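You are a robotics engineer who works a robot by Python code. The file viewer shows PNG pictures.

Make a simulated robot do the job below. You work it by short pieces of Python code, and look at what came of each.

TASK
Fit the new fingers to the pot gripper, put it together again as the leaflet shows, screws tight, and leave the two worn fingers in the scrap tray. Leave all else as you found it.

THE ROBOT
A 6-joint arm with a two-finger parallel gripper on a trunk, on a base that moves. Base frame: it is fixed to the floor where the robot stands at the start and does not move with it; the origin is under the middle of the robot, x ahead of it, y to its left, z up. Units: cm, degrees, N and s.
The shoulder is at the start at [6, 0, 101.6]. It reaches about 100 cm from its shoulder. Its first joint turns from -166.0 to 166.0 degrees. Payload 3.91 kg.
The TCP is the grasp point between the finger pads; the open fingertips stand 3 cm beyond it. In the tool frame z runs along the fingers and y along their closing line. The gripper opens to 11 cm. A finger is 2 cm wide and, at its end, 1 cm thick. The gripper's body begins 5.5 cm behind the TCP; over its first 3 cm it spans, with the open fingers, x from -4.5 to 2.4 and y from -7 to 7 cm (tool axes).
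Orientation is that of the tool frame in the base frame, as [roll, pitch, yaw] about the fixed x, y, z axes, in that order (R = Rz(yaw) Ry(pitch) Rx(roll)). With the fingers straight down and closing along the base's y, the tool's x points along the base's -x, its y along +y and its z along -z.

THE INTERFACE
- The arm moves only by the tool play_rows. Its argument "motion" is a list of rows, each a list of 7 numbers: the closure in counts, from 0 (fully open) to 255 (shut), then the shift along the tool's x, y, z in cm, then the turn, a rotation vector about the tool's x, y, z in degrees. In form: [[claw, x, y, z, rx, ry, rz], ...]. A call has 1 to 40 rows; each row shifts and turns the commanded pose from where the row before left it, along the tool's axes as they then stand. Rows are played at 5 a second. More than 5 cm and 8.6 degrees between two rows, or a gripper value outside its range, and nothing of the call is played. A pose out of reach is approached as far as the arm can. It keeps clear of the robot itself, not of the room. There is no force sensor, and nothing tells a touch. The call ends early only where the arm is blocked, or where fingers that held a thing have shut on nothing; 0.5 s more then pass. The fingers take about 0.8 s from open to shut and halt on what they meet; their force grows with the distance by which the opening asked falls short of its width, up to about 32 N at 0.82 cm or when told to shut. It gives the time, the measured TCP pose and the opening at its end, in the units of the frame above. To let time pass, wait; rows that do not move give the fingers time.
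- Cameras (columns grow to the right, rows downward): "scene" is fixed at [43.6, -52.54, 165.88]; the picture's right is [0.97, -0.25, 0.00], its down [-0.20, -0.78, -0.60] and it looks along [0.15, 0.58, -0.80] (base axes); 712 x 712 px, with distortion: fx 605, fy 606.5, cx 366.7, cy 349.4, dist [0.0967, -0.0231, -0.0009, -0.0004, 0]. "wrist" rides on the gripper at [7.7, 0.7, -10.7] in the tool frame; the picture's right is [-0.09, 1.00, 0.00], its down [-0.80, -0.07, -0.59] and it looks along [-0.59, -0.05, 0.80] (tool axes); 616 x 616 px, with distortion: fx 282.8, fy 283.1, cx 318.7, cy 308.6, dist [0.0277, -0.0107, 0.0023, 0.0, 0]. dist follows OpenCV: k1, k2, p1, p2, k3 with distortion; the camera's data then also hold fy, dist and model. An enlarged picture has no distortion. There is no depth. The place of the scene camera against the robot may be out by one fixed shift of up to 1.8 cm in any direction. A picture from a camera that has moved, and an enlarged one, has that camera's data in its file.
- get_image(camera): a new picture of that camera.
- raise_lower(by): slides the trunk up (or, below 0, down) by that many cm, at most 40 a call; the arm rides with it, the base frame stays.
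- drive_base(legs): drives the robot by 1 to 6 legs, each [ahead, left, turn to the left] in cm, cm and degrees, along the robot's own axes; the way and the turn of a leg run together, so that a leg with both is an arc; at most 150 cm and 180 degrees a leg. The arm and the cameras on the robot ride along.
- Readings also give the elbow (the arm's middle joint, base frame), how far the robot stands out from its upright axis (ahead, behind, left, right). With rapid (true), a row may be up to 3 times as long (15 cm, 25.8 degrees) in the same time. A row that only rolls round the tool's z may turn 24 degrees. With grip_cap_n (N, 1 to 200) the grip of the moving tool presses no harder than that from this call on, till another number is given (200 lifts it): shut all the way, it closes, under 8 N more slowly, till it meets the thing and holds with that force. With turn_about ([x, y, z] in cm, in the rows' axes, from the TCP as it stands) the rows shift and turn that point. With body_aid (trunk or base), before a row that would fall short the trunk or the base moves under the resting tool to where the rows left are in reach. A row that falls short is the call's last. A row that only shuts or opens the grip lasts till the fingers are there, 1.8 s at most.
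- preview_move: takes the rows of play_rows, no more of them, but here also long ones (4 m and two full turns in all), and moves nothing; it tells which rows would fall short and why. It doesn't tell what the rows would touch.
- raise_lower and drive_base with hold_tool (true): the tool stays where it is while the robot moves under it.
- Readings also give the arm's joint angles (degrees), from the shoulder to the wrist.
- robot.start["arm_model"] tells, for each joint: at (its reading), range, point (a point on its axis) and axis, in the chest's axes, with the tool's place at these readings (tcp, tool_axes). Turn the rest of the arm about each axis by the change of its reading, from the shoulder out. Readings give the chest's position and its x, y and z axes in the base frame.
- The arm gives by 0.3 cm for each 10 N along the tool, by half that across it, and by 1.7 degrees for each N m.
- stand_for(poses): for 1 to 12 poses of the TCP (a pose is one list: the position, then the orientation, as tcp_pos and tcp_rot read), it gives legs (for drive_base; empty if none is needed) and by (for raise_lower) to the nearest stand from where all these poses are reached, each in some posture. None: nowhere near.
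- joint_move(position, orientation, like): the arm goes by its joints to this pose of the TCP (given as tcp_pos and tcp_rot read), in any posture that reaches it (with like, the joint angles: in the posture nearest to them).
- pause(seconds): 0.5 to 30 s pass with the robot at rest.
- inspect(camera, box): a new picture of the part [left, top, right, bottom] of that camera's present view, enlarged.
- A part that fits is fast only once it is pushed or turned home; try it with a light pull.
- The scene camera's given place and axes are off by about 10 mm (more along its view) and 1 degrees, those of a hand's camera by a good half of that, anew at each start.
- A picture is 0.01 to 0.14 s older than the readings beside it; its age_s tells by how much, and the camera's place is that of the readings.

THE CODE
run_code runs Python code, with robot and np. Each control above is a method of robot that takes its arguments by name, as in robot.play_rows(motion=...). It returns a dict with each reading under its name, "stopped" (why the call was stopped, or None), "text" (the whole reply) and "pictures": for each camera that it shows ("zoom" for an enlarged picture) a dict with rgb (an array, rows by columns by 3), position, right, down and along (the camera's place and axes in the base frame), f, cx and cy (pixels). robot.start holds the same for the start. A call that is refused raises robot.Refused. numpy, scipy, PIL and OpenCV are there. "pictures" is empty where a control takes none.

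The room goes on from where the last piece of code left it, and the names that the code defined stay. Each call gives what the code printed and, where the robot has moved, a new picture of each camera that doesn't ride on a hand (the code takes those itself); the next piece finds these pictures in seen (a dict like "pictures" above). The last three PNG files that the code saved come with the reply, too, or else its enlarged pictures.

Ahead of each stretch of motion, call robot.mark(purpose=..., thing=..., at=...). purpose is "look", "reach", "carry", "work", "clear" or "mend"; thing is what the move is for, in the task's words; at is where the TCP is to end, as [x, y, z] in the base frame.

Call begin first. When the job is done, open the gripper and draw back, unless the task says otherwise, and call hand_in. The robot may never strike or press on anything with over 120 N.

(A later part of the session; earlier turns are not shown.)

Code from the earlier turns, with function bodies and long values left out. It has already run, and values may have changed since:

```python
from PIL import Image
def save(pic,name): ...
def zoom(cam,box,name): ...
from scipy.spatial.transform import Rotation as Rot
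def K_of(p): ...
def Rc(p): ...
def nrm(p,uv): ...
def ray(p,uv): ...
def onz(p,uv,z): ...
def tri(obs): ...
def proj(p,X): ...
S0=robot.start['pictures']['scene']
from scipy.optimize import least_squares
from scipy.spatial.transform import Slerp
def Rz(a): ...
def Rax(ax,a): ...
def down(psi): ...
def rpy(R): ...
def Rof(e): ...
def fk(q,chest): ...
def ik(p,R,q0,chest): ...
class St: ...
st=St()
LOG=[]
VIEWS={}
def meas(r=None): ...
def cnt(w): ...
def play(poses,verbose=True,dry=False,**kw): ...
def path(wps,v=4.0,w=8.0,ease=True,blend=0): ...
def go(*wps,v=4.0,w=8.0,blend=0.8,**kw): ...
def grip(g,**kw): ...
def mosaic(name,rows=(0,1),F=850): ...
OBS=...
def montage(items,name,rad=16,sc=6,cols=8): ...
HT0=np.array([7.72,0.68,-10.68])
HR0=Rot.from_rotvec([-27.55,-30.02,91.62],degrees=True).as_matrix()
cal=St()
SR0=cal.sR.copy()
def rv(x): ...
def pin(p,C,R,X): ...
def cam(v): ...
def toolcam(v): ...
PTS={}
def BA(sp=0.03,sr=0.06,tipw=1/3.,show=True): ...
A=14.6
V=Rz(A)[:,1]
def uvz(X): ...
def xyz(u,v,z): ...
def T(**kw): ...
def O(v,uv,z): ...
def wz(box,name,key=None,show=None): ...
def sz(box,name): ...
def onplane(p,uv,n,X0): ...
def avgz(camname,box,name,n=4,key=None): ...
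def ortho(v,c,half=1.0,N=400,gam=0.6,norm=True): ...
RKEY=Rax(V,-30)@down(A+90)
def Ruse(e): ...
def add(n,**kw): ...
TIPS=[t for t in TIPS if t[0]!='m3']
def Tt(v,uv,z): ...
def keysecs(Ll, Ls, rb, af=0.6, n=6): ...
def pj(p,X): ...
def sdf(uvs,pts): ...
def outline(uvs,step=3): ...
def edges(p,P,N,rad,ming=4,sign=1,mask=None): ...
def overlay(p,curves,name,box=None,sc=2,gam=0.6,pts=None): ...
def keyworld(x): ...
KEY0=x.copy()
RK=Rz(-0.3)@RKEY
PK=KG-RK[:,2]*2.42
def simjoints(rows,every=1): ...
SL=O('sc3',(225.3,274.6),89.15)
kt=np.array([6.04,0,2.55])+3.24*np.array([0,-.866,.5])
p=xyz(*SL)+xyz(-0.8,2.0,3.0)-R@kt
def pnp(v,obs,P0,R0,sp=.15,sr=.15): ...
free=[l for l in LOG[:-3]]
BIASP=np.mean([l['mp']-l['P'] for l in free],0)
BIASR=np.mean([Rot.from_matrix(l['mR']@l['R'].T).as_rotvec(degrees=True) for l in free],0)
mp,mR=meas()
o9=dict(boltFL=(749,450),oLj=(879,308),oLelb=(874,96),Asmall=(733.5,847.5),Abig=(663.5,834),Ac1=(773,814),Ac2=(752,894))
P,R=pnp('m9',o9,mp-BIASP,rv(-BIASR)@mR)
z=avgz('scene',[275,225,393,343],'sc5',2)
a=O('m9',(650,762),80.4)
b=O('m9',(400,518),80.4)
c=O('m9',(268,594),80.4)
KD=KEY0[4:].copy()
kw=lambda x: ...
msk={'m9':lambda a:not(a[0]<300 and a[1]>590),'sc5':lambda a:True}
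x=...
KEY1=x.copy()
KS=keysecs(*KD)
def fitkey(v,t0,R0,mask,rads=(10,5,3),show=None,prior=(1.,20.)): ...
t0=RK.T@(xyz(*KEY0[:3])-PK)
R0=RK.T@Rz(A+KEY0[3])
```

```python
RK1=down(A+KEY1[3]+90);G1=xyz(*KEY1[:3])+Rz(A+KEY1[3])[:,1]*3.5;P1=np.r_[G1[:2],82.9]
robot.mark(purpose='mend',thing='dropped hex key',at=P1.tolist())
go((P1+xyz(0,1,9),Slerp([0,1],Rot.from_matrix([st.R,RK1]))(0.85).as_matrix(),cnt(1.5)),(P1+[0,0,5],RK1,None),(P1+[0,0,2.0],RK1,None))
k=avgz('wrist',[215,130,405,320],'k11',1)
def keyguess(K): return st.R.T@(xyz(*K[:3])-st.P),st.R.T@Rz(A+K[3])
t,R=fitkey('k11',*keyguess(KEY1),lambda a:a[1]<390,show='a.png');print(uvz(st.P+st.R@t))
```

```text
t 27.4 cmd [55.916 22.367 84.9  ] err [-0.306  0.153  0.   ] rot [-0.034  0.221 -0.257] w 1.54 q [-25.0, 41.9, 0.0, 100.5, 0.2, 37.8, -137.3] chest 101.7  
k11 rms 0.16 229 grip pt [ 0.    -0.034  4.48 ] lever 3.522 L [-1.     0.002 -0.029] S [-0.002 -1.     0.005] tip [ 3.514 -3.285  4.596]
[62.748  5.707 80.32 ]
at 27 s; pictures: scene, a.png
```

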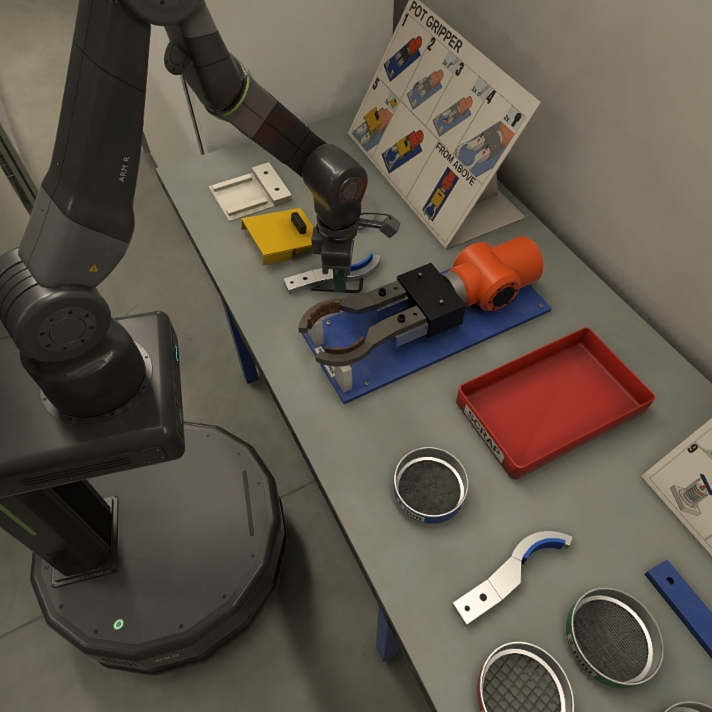

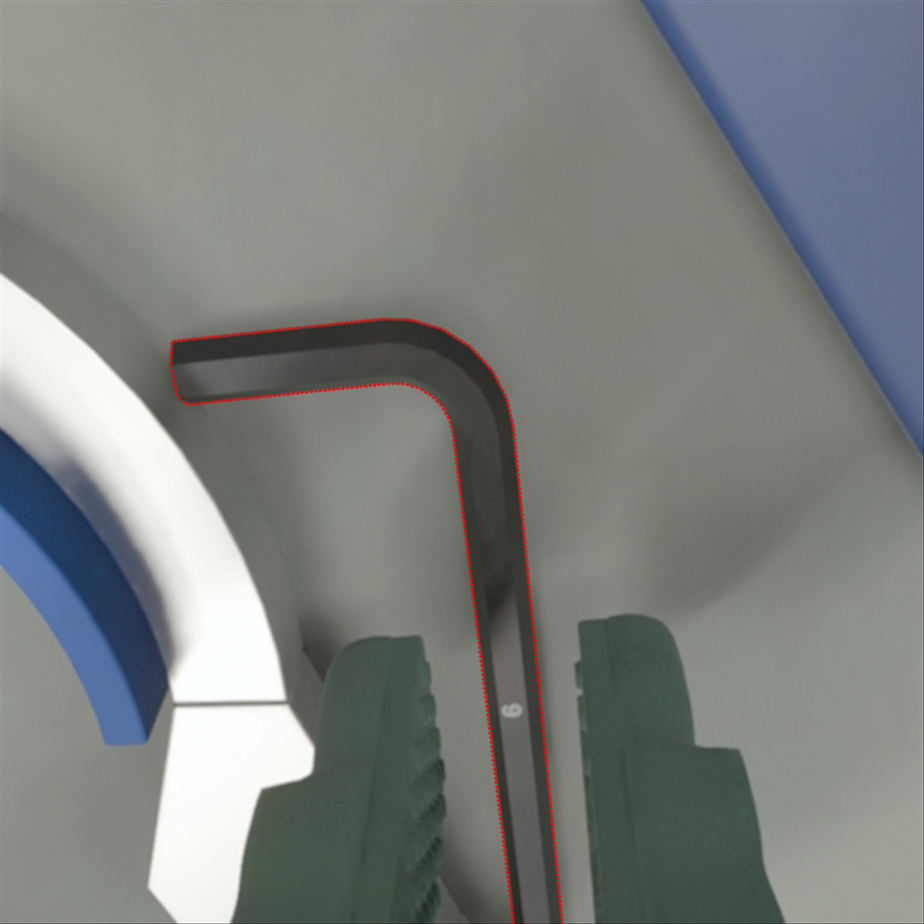

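```python
P1=P1+RK1[:,1]*-0.03
go((P1,None,None),v=1.0)
k=avgz('wrist',[215,130,405,320],'k12',1);t,R=fitkey('k12',*keyguess(KEY1),lambda a:True)
grip(255,grip_cap_n=15)
k=avgz('wrist',[215,130,405,320],'k13',1);t,R=fitkey('k13',t,R,lambda a:a[1]<405)
go((P1+[0,0,1.0],None,None),v=0.6)
k=avgz('wrist',[215,130,405,320],'k14',1);t,R=fitkey('k14',t,R,lambda a:a[1]<405,show='a.png')
```

```text
t 28.5 cmd [55.925 22.396 82.9  ] err [-0.265 -0.056  0.16 ] rot [-0.004  0.316 -0.257] w 1.55 q [-24.9, 44.3, 0.0, 100.8, 0.2, 35.1, -137.4] chest 101.72  
k12 rms 0.16 360 grip pt [ 0.    -0.141  2.613] lever 3.585 L [-1.     0.004 -0.026] S [-0.004 -1.     0.008] tip [ 3.571 -3.398  2.734]
t 29.7 cmd [55.925 22.396 82.9  ] err [-0.355  0.124  0.08 ] rot [ 0.061  0.191 -0.157] w 0.6 q [-25.0, 44.2, 0.0, 100.8, 0.3, 35.1, -137.4] chest 101.7  
k13 rms 0.14 222 grip pt [0.    0.002 2.625] lever 3.538 L [-1.    -0.007 -0.031] S [ 0.007 -1.     0.   ] tip [ 3.559 -3.217  2.735]
t 31.4 cmd [55.925 22.396 83.9  ] err [-0.335  0.014 -0.15 ] rot [-0.034  0.221 -0.257] w 0.6 q [-25.0, 43.2, 0.0, 100.7, 0.1, 36.2, -137.2] chest 101.7  
k14 rms 0.25 221 grip pt [0.    0.    2.623] lever 3.54 L [-1.    -0.007 -0.03 ] S [ 0.007 -1.    -0.001] tip [ 3.561 -3.218  2.724]
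at 31 s; pictures: scene, a.png
```

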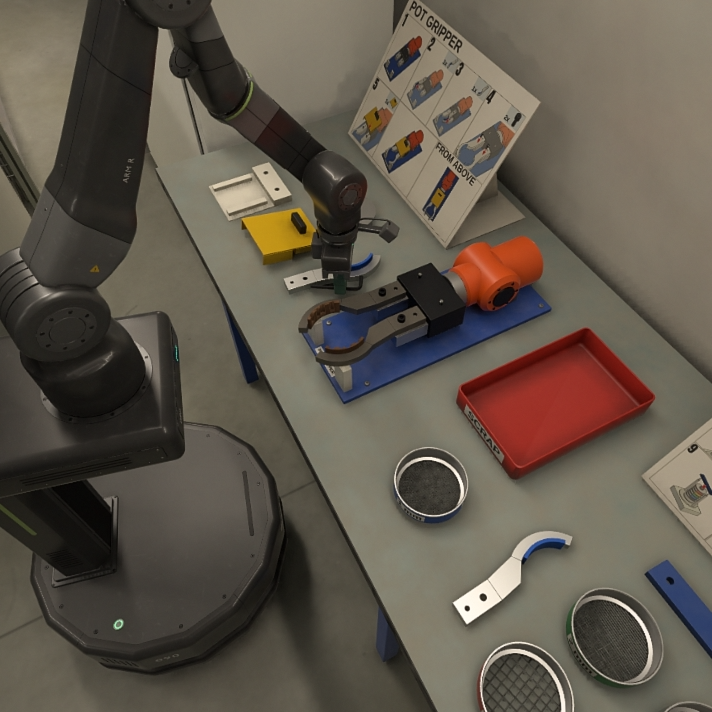

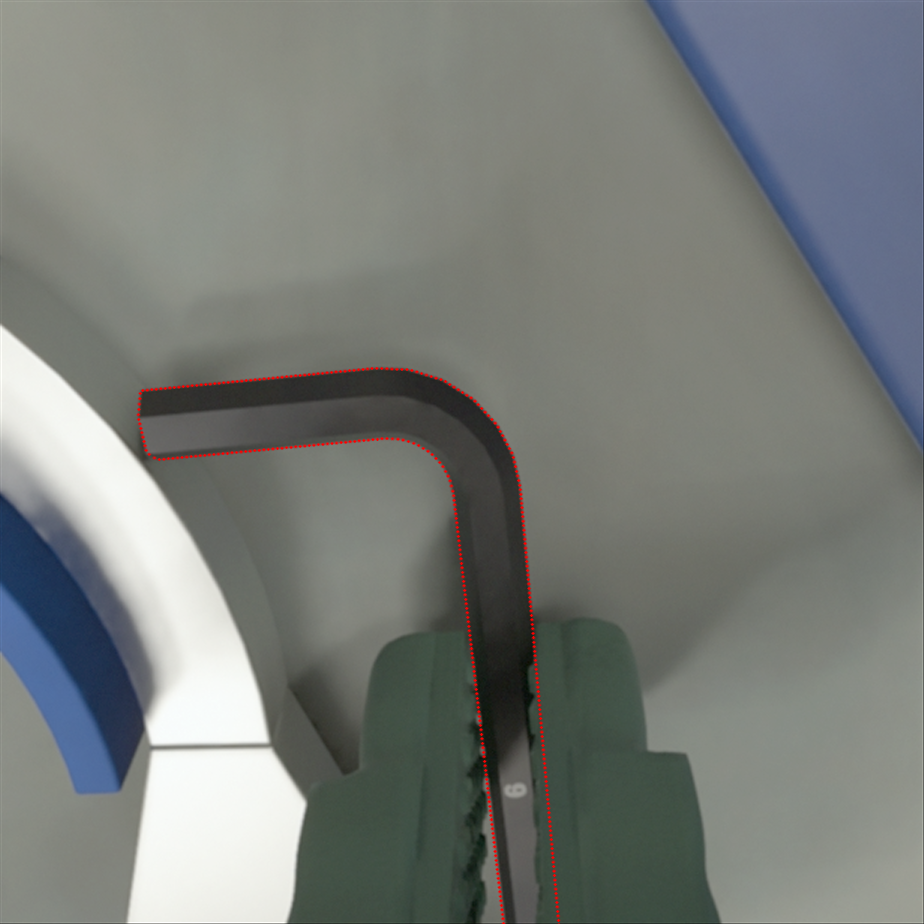

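```python
print(T(m4=(1110,444),sc3=(517,452)),T(m4=(728,488),sc1=(590,374)),T(m3=(755,451),sc1=(590,374)))
for uv in[(314,190),(520,106),(517,452),(451,196),(579,357)]: print(O('sc3',uv,88.6))
PB=xyz(67.9,-2.1,91.6)
robot.mark(purpose='mend',thing='hex key, laid on the gripper body for a deeper grip',at=PB.tolist())
go((np.r_[st.P[:2],91.0],None,None),(xyz(62,5,95),Rz(-20)@RK1,None),(PB+[0,0,2.5],down(A+90),None),v=2.5,w=6)
m10=mosaic('m10')
k=avgz('wrist',[215,130,405,320],'k15',1,key='m10');t,R=fitkey('k15',t,R,lambda a:a[1]<405,show='a.png')
```

```text
(array([ 66.613, -11.438,  88.397]), [0.014, 0.014]) (array([ 73.3  , -11.496,  88.844]), [0.023, 0.023]) (array([ 73.343, -11.439,  88.763]), [0.03, 0.03])
[66.451 -0.744 88.6  ]
[73.346 -0.664 88.6  ]
[ 66.518 -11.583  88.6  ]
[69.763 -2.76  88.6  ]
[69.771 -9.529 88.6  ]
t 34.8 cmd [66.237 15.083 94.1  ] err [-0.447  0.067 -0.19 ] rot [ 0.072  0.122 -0.1  ] w 0.6 q [-12.6, 40.0, 0.0, 81.9, 0.1, 58.3, -91.9] chest 101.58  
k15 rms 0.41 52 grip pt [ 0.    -0.     2.839] lever 3.553 L [-1.    -0.008 -0.022] S [ 0.01  -0.996 -0.09 ] tip [ 3.585 -3.201  2.626]
at 35 s; pictures: scene, m10.png, a.png
```

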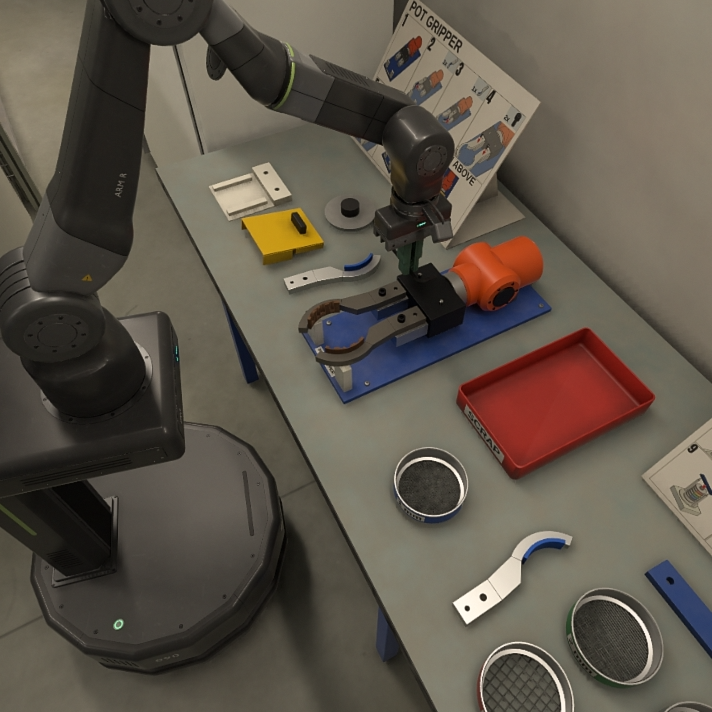

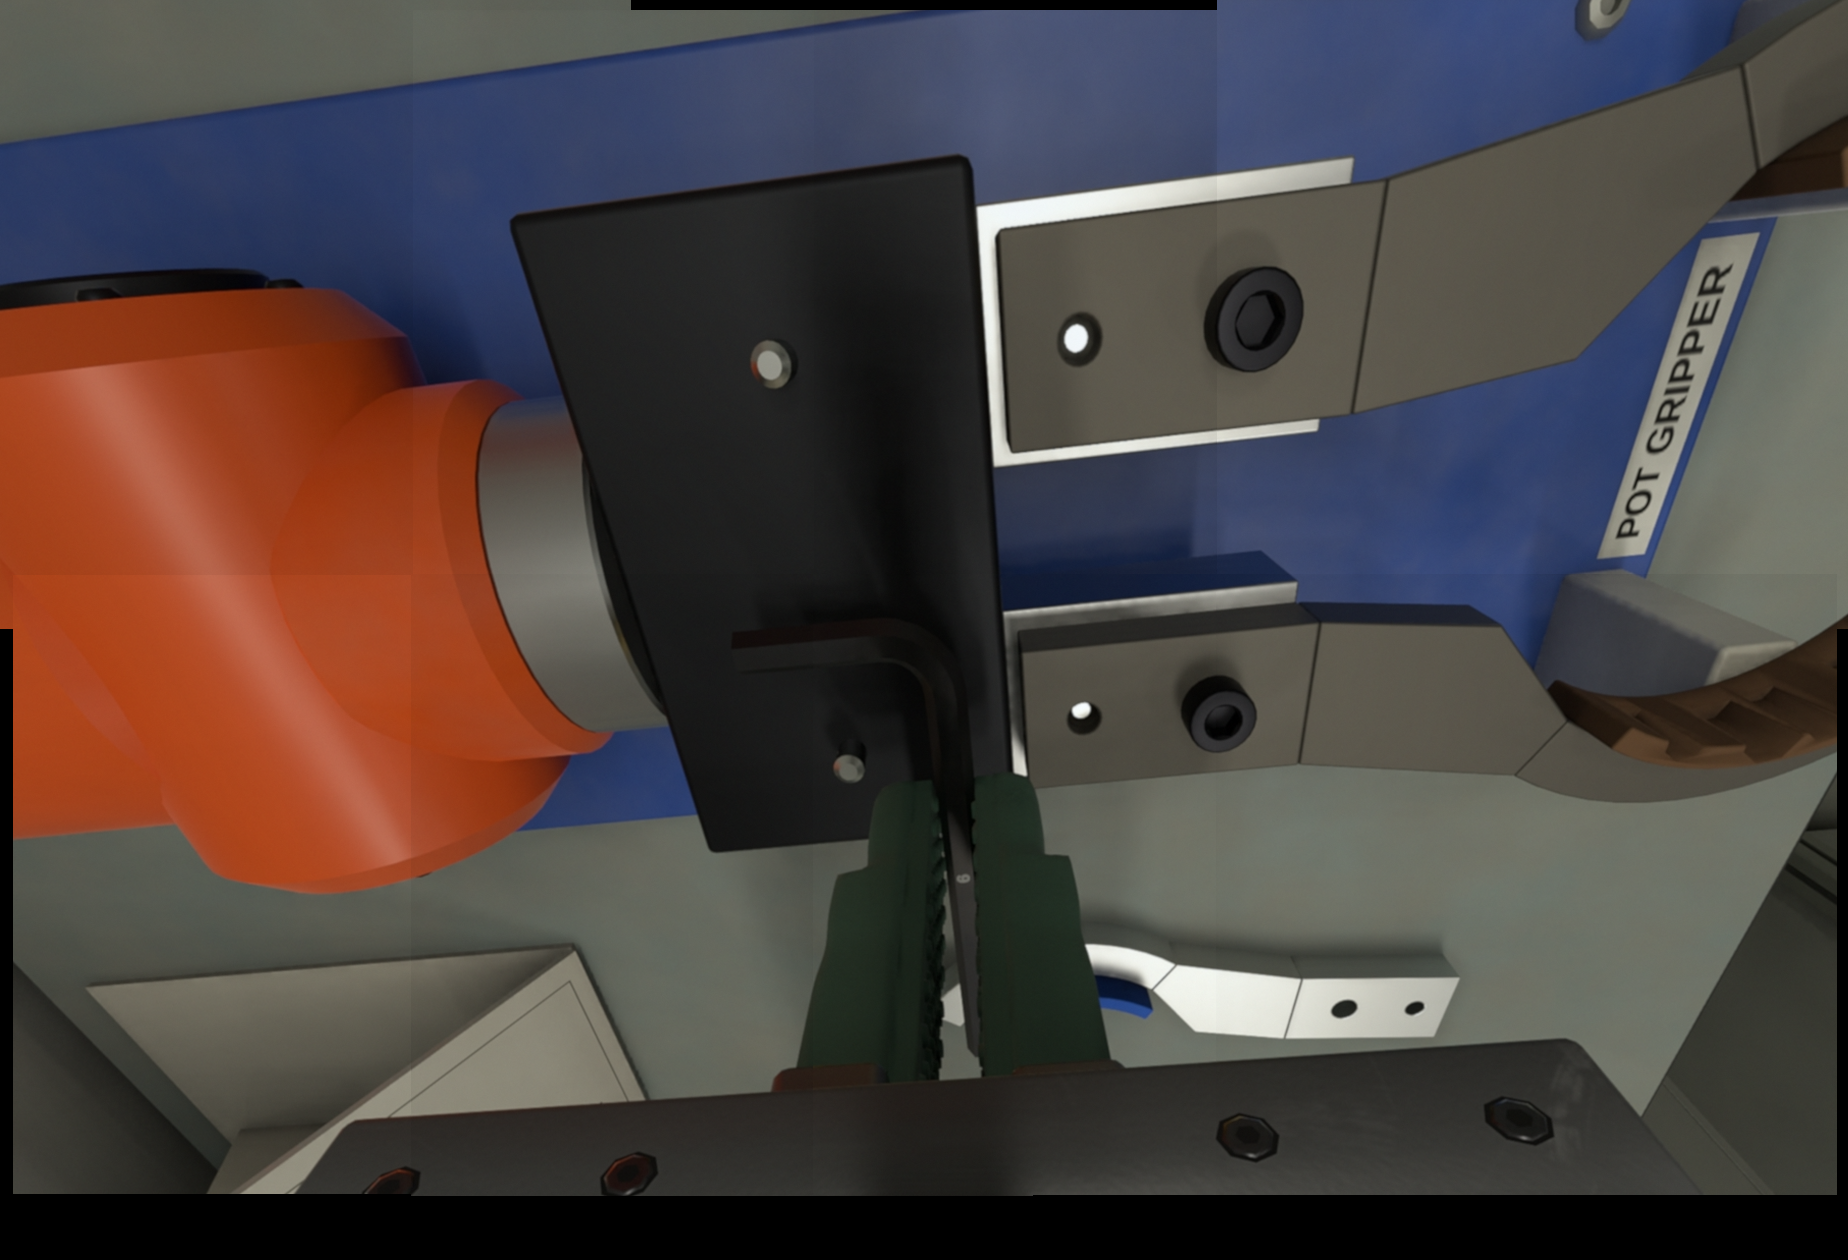

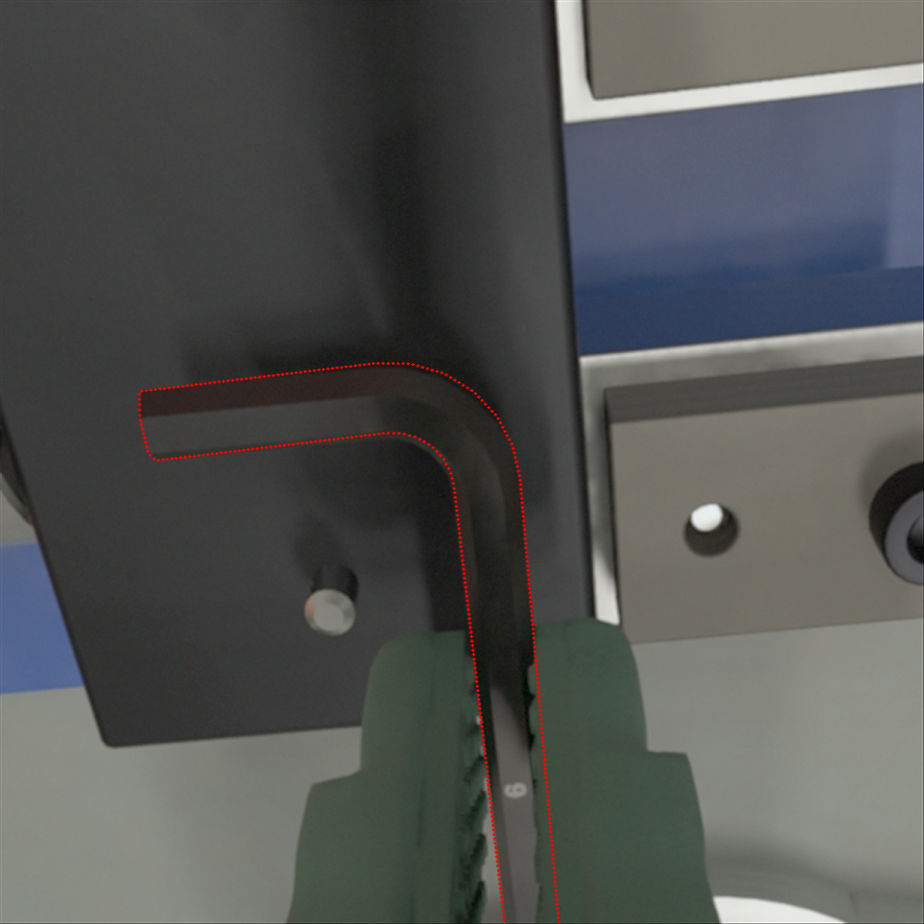

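```python
a=avgz('wrist',[340,55,443,158],'sR10',3,key='m10');b=avgz('wrist',[335,190,438,293],'sL10',3,key='m10')
Image.fromarray(np.hstack([overlay(a,[],None,sc=1.4),overlay(b,[],None,sc=1.4)])).save('a.png')
o10=dict(lab1=(1645,554),lab2=(1597,558),oRj=(1742,65),oRelb=(1576,358),oLelb=(1502,626),oLj=(1516,775),Asmall=(1414.5,1007.5),Abig=(1344,1008.5),Ac1=(1459,977),Ac2=(1434,1036))
P,R=pnp('m10',o10,st.P,st.R,sp=.5,sr=.3);print(uvz(P-st.P))
```

```text
pnp [-0.219 -0.137 -0.121  0.253  0.202 -0.029] {'lab1': [-0.8, -0.6], 'lab2': [1.0, 0.5], 'oRj': [0.2, 0.1], 'oRelb': [0.1, 0.2], 'oLelb': [-1.3, -0.1], 'oLj': [0.7, -0.7], 'Asmall': [-0.1, 0.3], 'Abig': [0.3, 0.1], 'Ac1': [-0.4, 0.0], 'Ac2': [0.2, 0.2]}
[-0.246 -0.077 -0.121]
at 35 s; pictures: a.png
```

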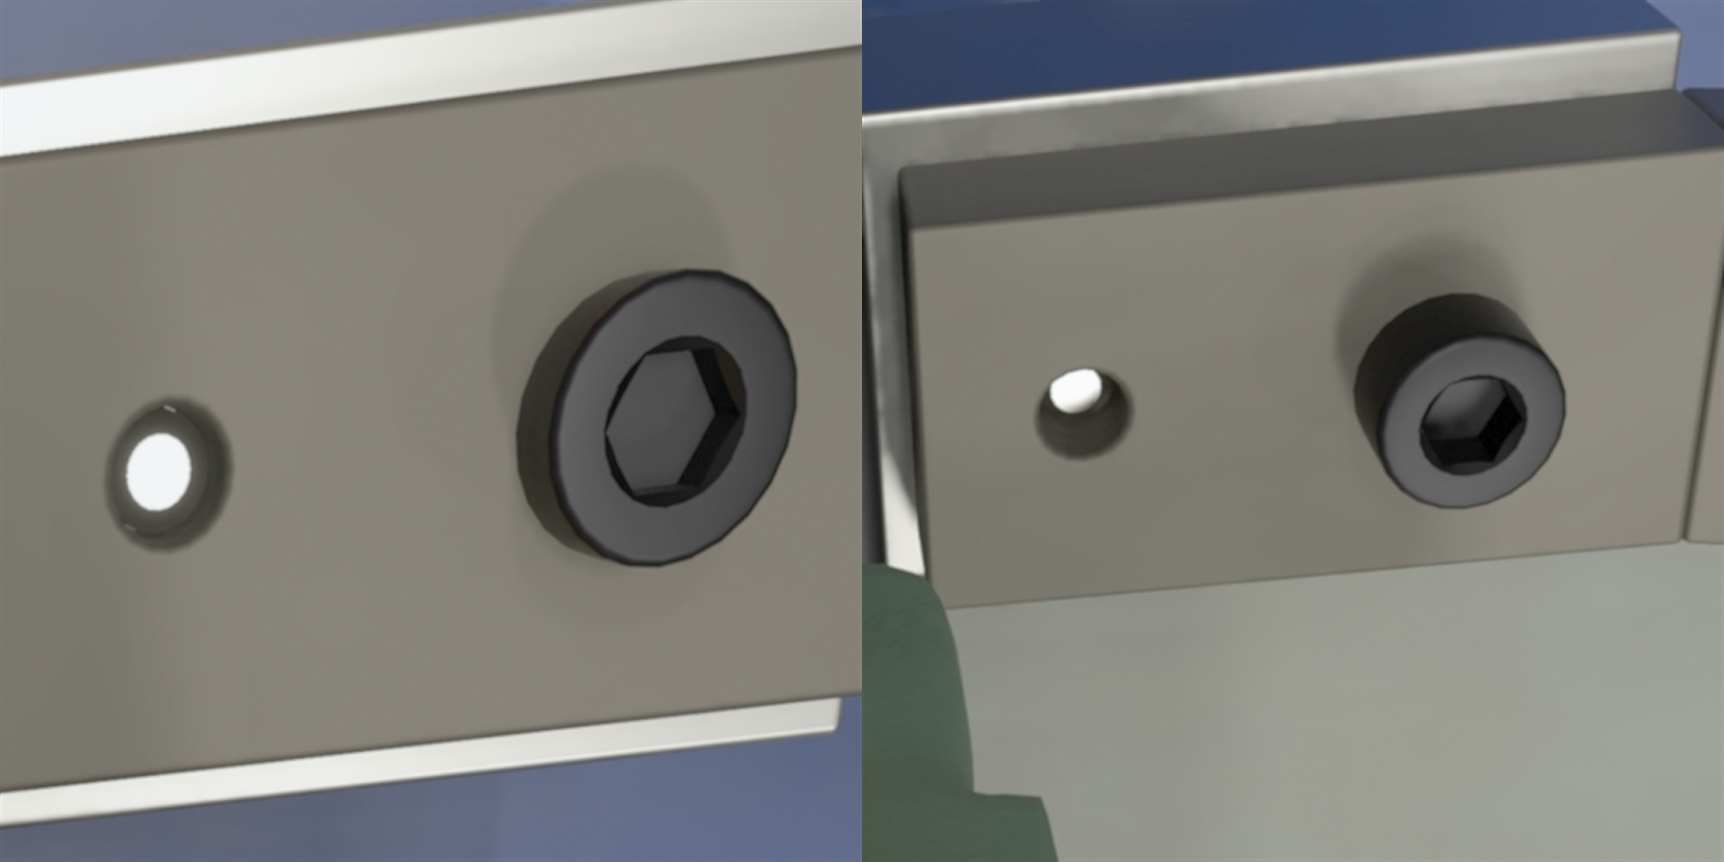

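```python
import inspect as _i
LOOSE={'m9':10,'m10':10}
def BA(sp=0.03,sr=0.06,tipw=1/3.,show=False):
    names=[n for n in OBS if len(OBS[n])>1];kf=lambda v:VIEWS[v].get('key',v)
    vs=sorted({kf(v) for n in names for v in OBS[n] if 'P' in VIEWS[v]})
    X0=np.array([tri([(cam(v),uv) for v,uv in OBS[n].items()])[0] for n in names]);nv=len(vs)
    allv=sorted({v for n in names for v in OBS[n]});W=np.array([[LOOSE.get(v,1)] for v in vs])*np.array([sp]*3+[sr]*3)
    ob=[(i,allv.index(v),uv,n,v) for i,n in enumerate(names) for v,uv in OBS[n].items()]
    pi=np.array([o[0] for o in ob]);vi=np.array([o[1] for o in ob]);UV=np.array([o[2] for o in ob],float)
    F=np.array([VIEWS[v]['f'] for v in allv])[vi];CC=np.array([[VIEWS[v]['cx'],VIEWS[v]['cy']] for v in allv])[vi]
    def f(x,lab=None):
        ht=HT0+x[:3];hR=HR0@rv(x[3:6]);sC=S0['position']+x[6:9];sR=SR0@rv(x[9:12]);D=x[14:14+6*nv].reshape(-1,6);X=x[14+6*nv:].reshape(-1,3);RD_=rv(D[:,3:])
        res=[x[:3]/.5,x[3:6]/.6,x[6:9]/1.5,x[9:12]/1.,x[12:14]/.08,(D/W).ravel()];Cs=[];Rs=[]
        for v in allv:
            p=VIEWS[v]
            if 'P' in p: j=vs.index(kf(v));R=RD_[j]@p['R'];Cs.append(p['P']+D[j,:3]+R@ht);Rs.append(R@hR)
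            else: Cs.append(sC);Rs.append(sR)
        c=np.einsum('ni,nij->nj',X[pi]-np.array(Cs)[vi],np.array(Rs)[vi]);e=F[:,None]*c[:,:2]/c[:,2:]+CC-UV
        res.append((e/np.where(F<1000,1,1.3)[:,None]).ravel())
        if lab is not None: lab+=[(o[3],o[4],ee) for o,ee in zip(ob,e)]
        for v,uv,sx,sy,w in TIPS:
            res.append((pin(VIEWS[v],ht,hR,np.array([sx*(1+x[12]),sy*w/2,3+x[13]]))-uv)*850/VIEWS[v]['f']*tipw)
        return np.concatenate(res)
    s=least_squares(f,np.r_[np.zeros(14+6*nv),X0.ravel()],loss='soft_l1',f_scale=2);x=s.x
    cal.t=HT0+x[:3];cal.R=HR0@rv(x[3:6]);cal.st=S0['position']+x[6:9];cal.sR=SR0@rv(x[9:12]);cal.dev.update(dict(zip(vs,x[14:14+6*nv].reshape(-1,6))))
    PTS.update(dict(zip(names,x[14+6*nv:].reshape(-1,3))));lab=[];f(x,lab)
    print('hand',x[:6],'scene',x[6:12],'tip',x[12:14]);print('rms',np.sqrt(np.mean([e@e for _,_,e in lab])),[(n,v,e.round(1).tolist()) for n,v,e in lab if np.linalg.norm(e)>2.2])
    for v in vs: print(v,cal.dev[v])
for n,uv in o9.items(): add(n,m9=uv)
for n,uv in o10.items(): add(n,m10=uv)
add('sR',sR10=(676/1.4,418/1.4),sc3=(341,432.7));add('sL',sL10=((1473-862)/1.4,422/1.4),sc3=(225.3,274.6))
add('pR',sR10=(169.5/1.4,473.5/1.4),sc3=(423,417));add('pL',sL10=((1084-862)/1.4,413.5/1.4),sc3=(306,260.6))
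add('cpR',m10=(769,365),sc3=(581.5,335));add('cpL',m10=(848,768),sc3=(452,174))
add('Rj1',m10=(1388,180),sc3=(306,516));add('Rj2',m10=(1353,412),sc3=(251,439));add('Lj1',m10=(1320,622),sc3=(191,353));add('Lj2',m10=(1300,763),sc3=(140,284),m9=(698,113))
add('Re1',m10=(1001,230),sc3=(488,439));add('Le1',m10=(1022,652),sc3=(369,281))
add('jawR1',m10=(1354,157),sc3=(312,557));add('jawL1',m10=(1297,581),sc3=(197,396));add('jawR2',m10=(1318,431))
add('Aj1',m10=(1301,978),m9=(617,774),m2=(1453,763),sc5=(258,336));add('Aj2',m10=(1284,1038),m9=(594,872),m2=(1501,795),sc5=(224,272))
add('Aj3',m10=(1176,965),m9=(447,701),sc5=(406,309));add('Aelb',m10=(1196,1031),m9=(471,838),m2=(1432,851),sc5=(333,250))
add('Asmall',sc5=(102,344));add('Abig',sc5=(181.5,320))
BA()
for n in ['sR','sL','pR','pL','cpR','cpL','Rj1','Rj2','Lj1','Lj2','Re1','Le1','jawR1','jawL1','oRj','oLj','oRelb','oLelb','Asmall','Abig','Aj1','Aj2','Aj3','Aelb','hole1','hole2','six']: print(n,uvz(PTS[n]))
print(T(m10=(968,158),sc3=(517,454)),T(m10=(710,851),sc3=(520,105)),T(m10=(511,219),sc1=(590,374)))
```

```text
hand [ 0.021  0.029 -0.101 -0.044 -0.387  0.463] scene [-0.948  0.466 -1.18  -0.47  -0.364 -0.757] tip [-0.049 -0.122]
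rms 0.7687575822318486 [('covFL', 'zs2', [-0.6, -3.3]), ('hb1', 'sk3', [-0.7, -2.1])]
m1 [ 0.003 -0.014 -0.009 -0.037  0.008  0.019]
m10 [-0.212 -0.124 -0.101  0.215  0.172  0.007]
m2 [-0.016  0.016  0.001  0.015  0.021  0.087]
m3 [ 0.009 -0.024  0.014 -0.016 -0.023 -0.007]
m4 [-0.011  0.022 -0.004  0.008  0.031 -0.054]
m6 [ 0.041  0.043 -0.009  0.002 -0.011 -0.036]
m7 [-0.018 -0.001  0.02   0.007  0.036 -0.098]
m8 [ 0.001 -0.039 -0.009 -0.022 -0.021  0.064]
m9 [-0.011 -0.046  0.     0.186 -0.097 -0.062]
sR [62.436 -9.195 89.157]
sL [62.429 -2.802 89.148]
pR [65.028 -9.183 88.345]
pL [65.029 -2.8   88.373]
cpR [69.844 -9.372 89.311]
cpL [69.81  -2.658 89.362]
Rj1 [ 60.538 -10.649  88.349]
Rj2 [60.537 -7.727 88.383]
Lj1 [60.555 -4.289 88.387]
Lj2 [60.517 -1.338 88.338]
Re1 [ 66.185 -10.647  88.327]
Le1 [66.211 -4.277 88.361]
jawR1 [ 60.58  -11.036  86.974]
jawL1 [60.571 -4.66  86.936]
oRj [ 55.918 -11.384  88.332]
oLj [55.89  -0.601 88.343]
oRelb [57.09  -8.133 88.36 ]
oLelb [57.088 -3.865 88.37 ]
Asmall [52.15  12.826 81.374]
Abig [54.73  12.606 81.368]
Aj1 [56.502 10.979 81.338]
Aj2 [56.746 13.902 81.373]
Aj3 [61.052  9.844 81.372]
Aelb [60.131 13.189 81.38 ]
hole1 [59.971 44.008 81.538]
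hole2 [60.013 38.066 81.492]
six [51.127 41.377 81.728]
(array([ 66.599, -11.49 ,  88.362]), [0.004, 0.004]) (array([73.36 , -0.621, 88.594]), [0.005, 0.005]) (array([ 73.291, -11.468,  88.787]), [0.05, 0.05])
at 35 s; pictures: none, as the robot has not moved
```

```python
d=cal.dev['m10'];st.P=st.P+d[:3];st.R=rv(d[3:])@st.R
PB=xyz(67.45,-1.6,91.65)
robot.mark(purpose='mend',thing='hex key, laid on the gripper body for a deeper grip',at=PB.tolist())
go((PB+[0,0,1.2],down(A+90),None),(PB,None,None),v=1.0,blend=.4)
grip(cnt(1.5))
m11=mosaic('m11');z=avgz('scene',[360,230,478,348],'sc6',2);overlay(z,[],'b.png',sc=1.3)
```

```text
t 36.3 cmd [65.675 15.454 91.65 ] err [-0.075  0.316 -0.07 ] rot [-0.072 -0.122 -0.1  ] w 0.6 q [-13.4, 41.6, 0.0, 83.9, -0.2, 54.3, -90.9] chest 101.58  
t 36.8 cmd [65.675 15.454 91.65 ] err [-0.305  0.166 -0.05 ] rot [-0.072 -0.122 -0.1  ] w 1.51 q [-13.4, 41.6, 0.0, 83.8, -0.3, 54.4, -91.0] chest 101.58
at 37 s; pictures: scene, m11.png, b.png
```

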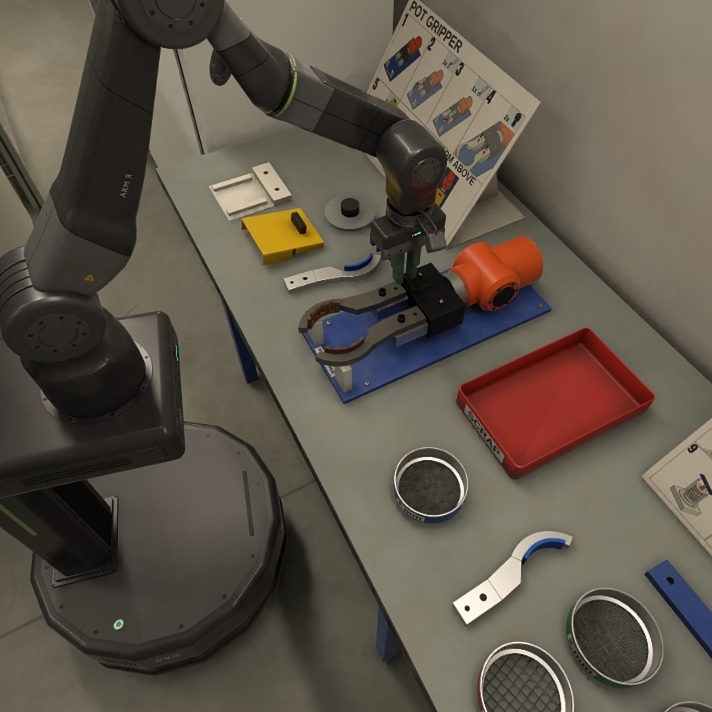

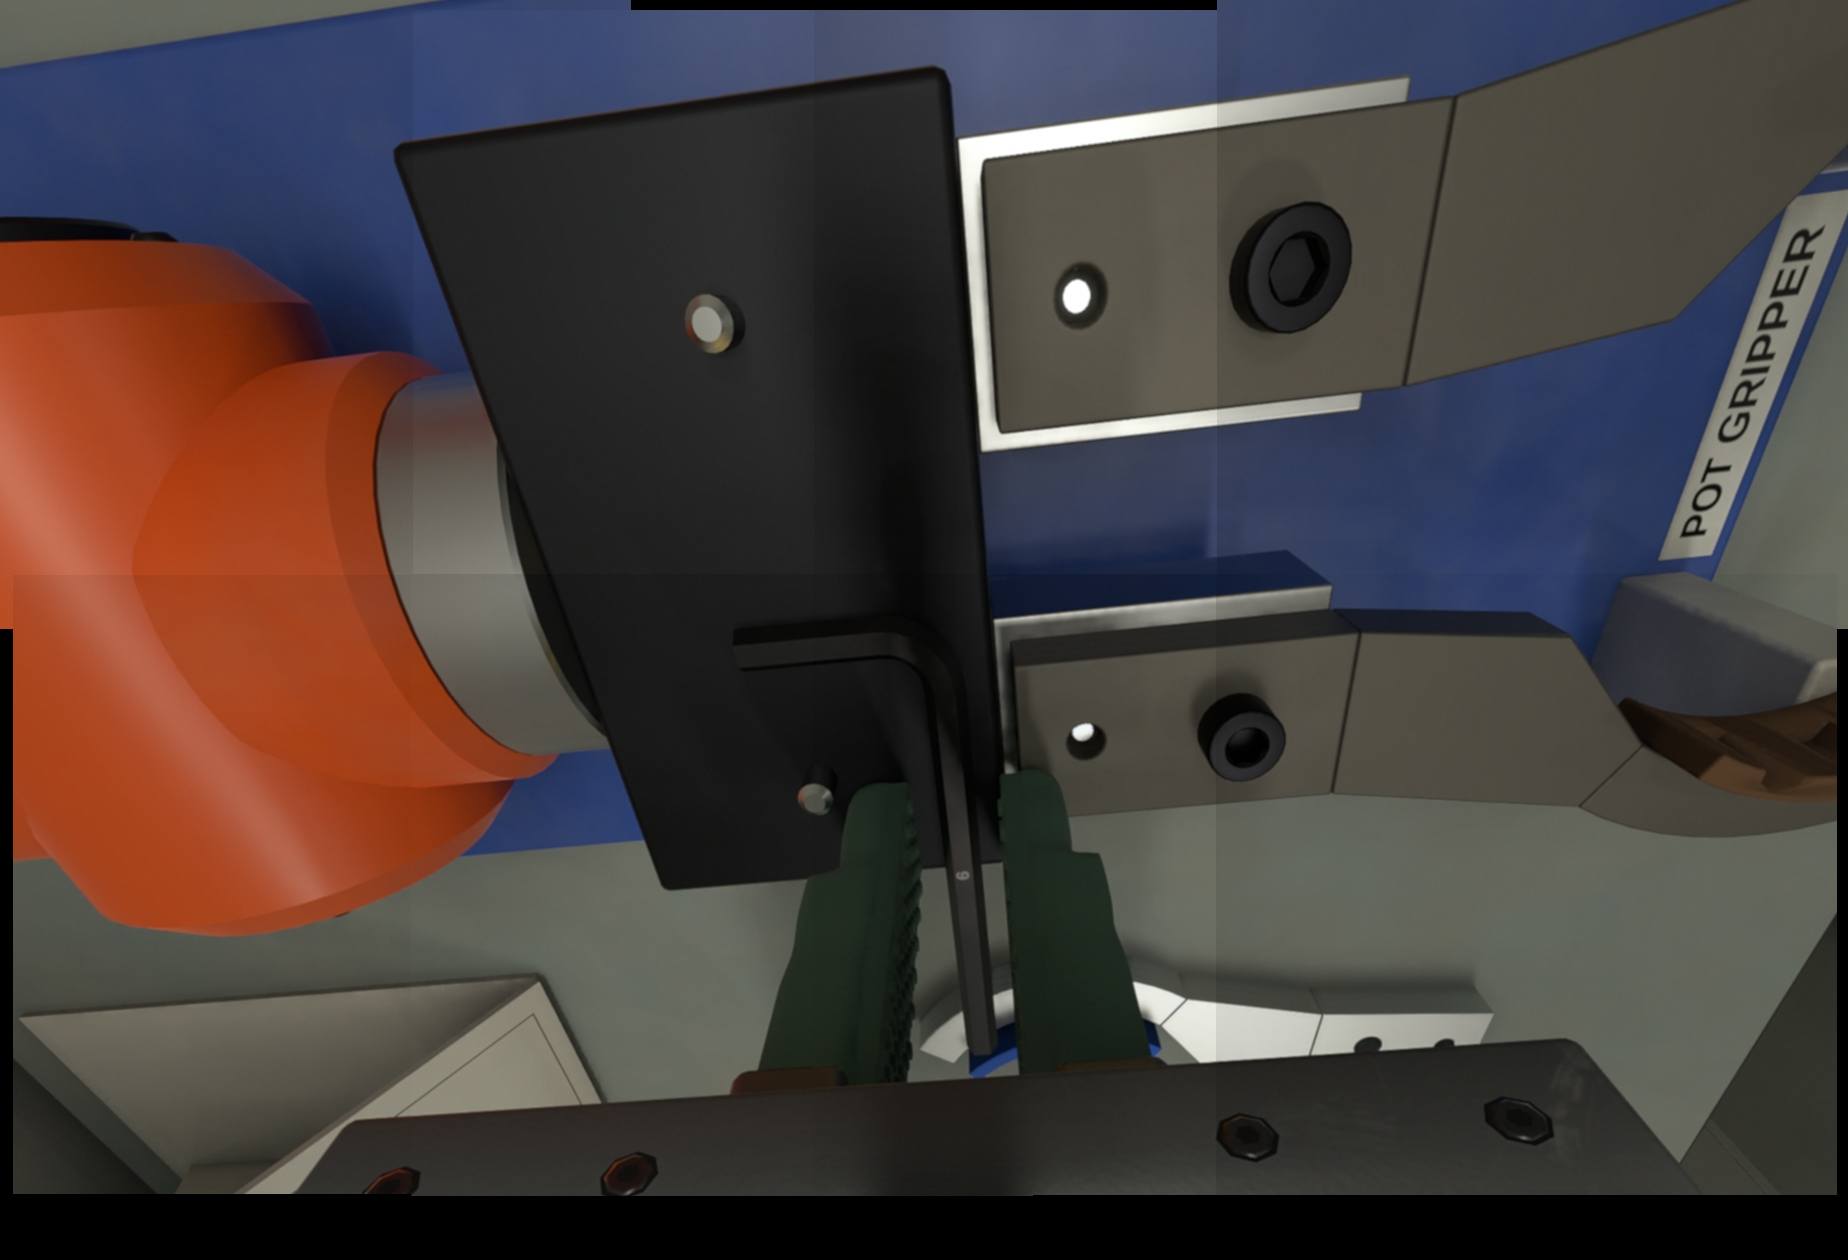

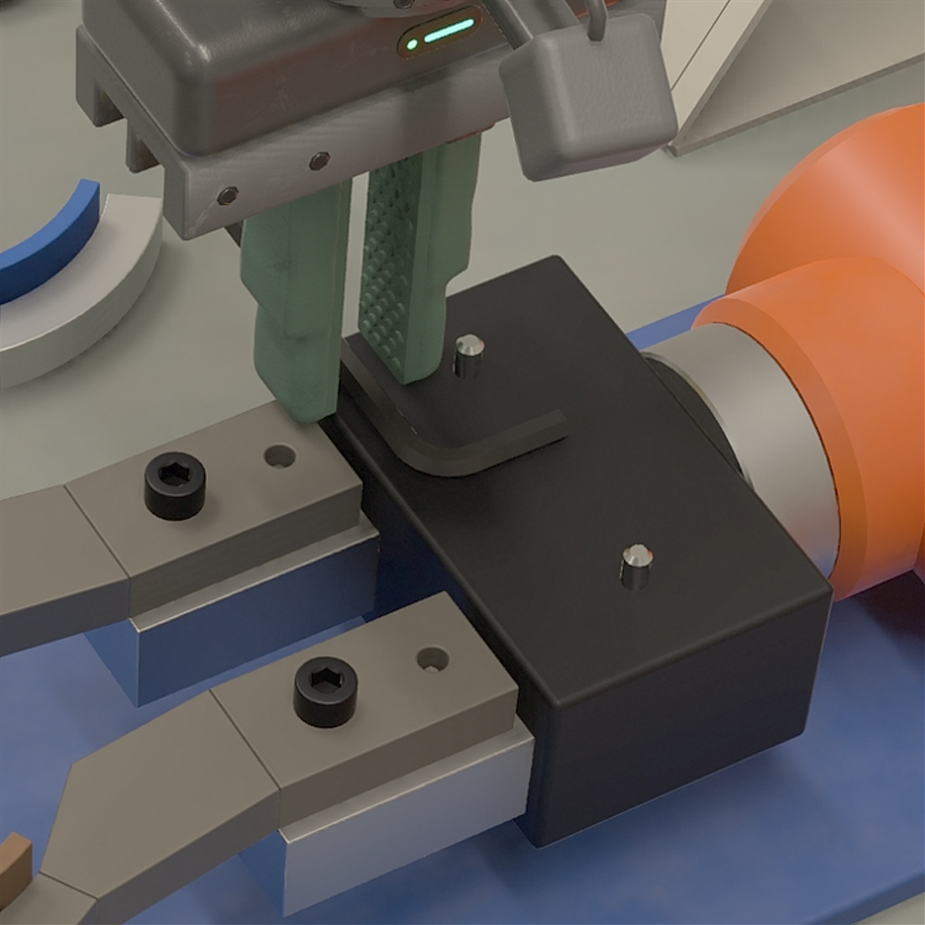

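```python
o11=dict(lab1=(1712,555),lab2=(1659,560),oRelb=(1674,319),oLelb=(1570,636),oLj=(1580,806),sR=(1297,267),sL=(1247,744),pR=(1081,295),pL=(1086,740),cpR=(707,324),cpL=(815,799),Rj1=(1456,97),Rj2=(1406,385),Lj1=(1360,631),Lj2=(1333,793),Ac1=(1493,1013),Aj1=(1322,1015))
P,R=pnp('m11',o11,st.P,st.R)
for n,uv in o11.items(): add(n,m11=uv)
x=np.array([67.45,-5.17,88.9,0.4])
msk={'m11':lambda a:True,'sc6':lambda a:a[1]>280}
for rad in(6,3,3):
    E={v:edges(VIEWS[v],*outline(pj(cam(v),kw(x))),rad,mask=msk[v],sign=0,ming=1.5) for v in msk}
    s=least_squares(lambda x:np.concatenate([sdf(pj(cam(v),kw(x)),E[v]) for v in E]),x,loss='soft_l1',f_scale=.5);x=s.x;print(x,np.sqrt(np.mean(s.fun**2)))
KEY2=x.copy()
overlay(VIEWS['m11'],[(outline(pj(cam('m11'),kw(x)))[0],(255,0,0))],'a.png',[700,590,1100,1080])
```

```text
pnp [-0.061  0.024  0.025 -0.028 -0.246 -0.026] {'lab1': [-0.4, -0.0], 'lab2': [-0.1, 0.4], 'oRelb': [0.0, -0.7], 'oLelb': [1.2, 0.2], 'oLj': [0.2, -0.9], 'sR': [2.0, 0.6], 'sL': [-0.0, 2.0], 'pR': [-0.0, 0.3], 'pL': [0.1, 1.2], 'cpR': [0.1, -0.1], 'cpL': [-0.5, -0.7], 'Rj1': [-0.6, 0.0], 'Rj2': [-0.7, -0.9], 'Lj1': [-0.1, 0.7], 'Lj2': [-0.7, -1.5], 'Ac1': [-0.3, 0.6], 'Aj1': [0.0, -1.1]}
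[67.423 -5.163 88.842 -0.453] 1.6688648256952465
[67.428 -5.175 88.872 -0.419] 0.839113816238891
[67.428 -5.179 88.888 -0.41 ] 0.7700768158536957
at 37 s; pictures: a.png
```

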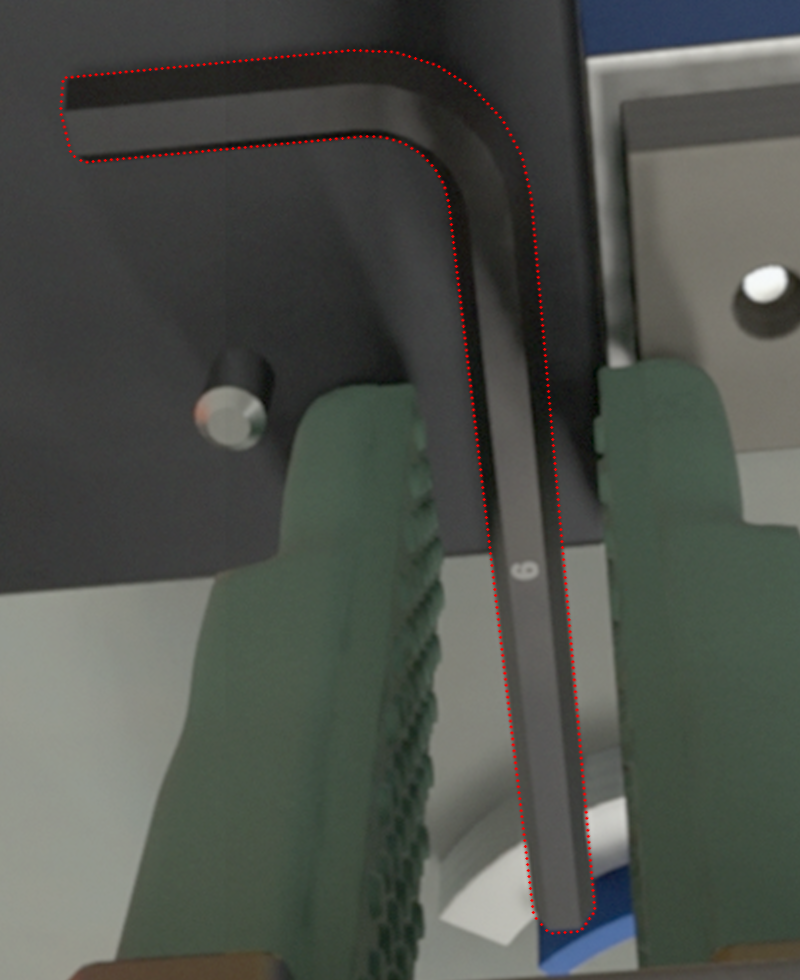

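```python
RK2=Rz(-0.4)@RKEY;G2=xyz(67.474,1.12,88.89);PK2=G2-RK2[:,2]*1.7
robot.mark(purpose='mend',thing='hex key, deep grip',at=PK2.tolist())
Rm=Rax(V,-20)@down(A+90)
go((xyz(67.45,-0.8,91.95),None,None),(G2+[0,-.1,2.95],None,None),(G2-Rm[:,2]*2.3,Rm,None),(PK2,RK2,None),v=1.5,w=7,blend=.4)
grip(255,grip_cap_n=18)
go((PK2+[0,0,1.2],None,None),v=0.7)
k=avgz('wrist',[215,90,425,300],'k16',2)
t0,R0=RK2.T@(xyz(*KEY2[:3])-PK2),RK2.T@Rz(A+KEY2[3])
def fitkey(v,t0,R0,mask,rads=(10,5,3),show=None,prior=(1.,20.),sign=1,ming=2.5):
    c=toolcam(v);x=np.zeros(6);m=lambda x:KS@(rv(x[3:])@R0).T+t0+x[:3]
    for rad in rads:
        E=edges(VIEWS[v],*outline(pj(c,m(x))),rad,mask=mask,ming=ming,sign=sign)
        s=least_squares(lambda x:np.r_[sdf(pj(c,m(x)),E),x[:3]/prior[0],x[3:]/prior[1]],x,loss='soft_l1',f_scale=.3);x=s.x
    t,R=t0+x[:3],rv(x[3:])@R0
    g=t-R[:,1]*t[0]/R[0,1]
    print(v,'rms',np.sqrt(np.mean(s.fun**2)).round(2),len(E),'grip pt',g,'lever',np.linalg.norm(g-t).round(3),'L',R[:,1],'S',R[:,0],'tip',t+R[:,0]*KD[1])
    if show: overlay(VIEWS[v],[(outline(pj(c,m(x)))[0],(255,0,0))],show,sc=1.5)
    return t,R
t,R=fitkey('k16',t0,R0,lambda a:a[1]<490,rads=(5,3,3),show='a.png',sign=0,ming=1)
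```

```text
t 38.8 cmd [64.189 17.883 90.362] err [-0.199  0.237 -0.182] rot [-0.34   0.121 -0.301] w 1.51 q [-16.8, 36.4, 0.0, 107.5, -14.5, 6.4, -73.2] chest 101.58  
t 40.5 cmd [64.189 17.883 90.362] err [-0.169  0.267 -0.202] rot [-0.485 -0.122 -0.2  ] w 0.54 q [-16.8, 36.5, 0.0, 108.1, -17.7, 5.7, -70.2] chest 101.58  
t 41.7 cmd [64.189 17.883 91.562] err [-0.199  0.097 -0.102] rot [-0.485 -0.122 -0.2  ] w 0.54 q [-16.9, 34.9, 0.0, 106.8, -12.1, 8.6, -75.6] chest 101.58  
k16 rms 0.45 284 grip pt [ 0.    -0.01   1.489] lever 6.305 L [-1.    -0.008 -0.012] S [ 0.001 -0.862  0.507] tip [ 6.308 -2.756  3.205]
at 42 s; pictures: scene, a.png
```

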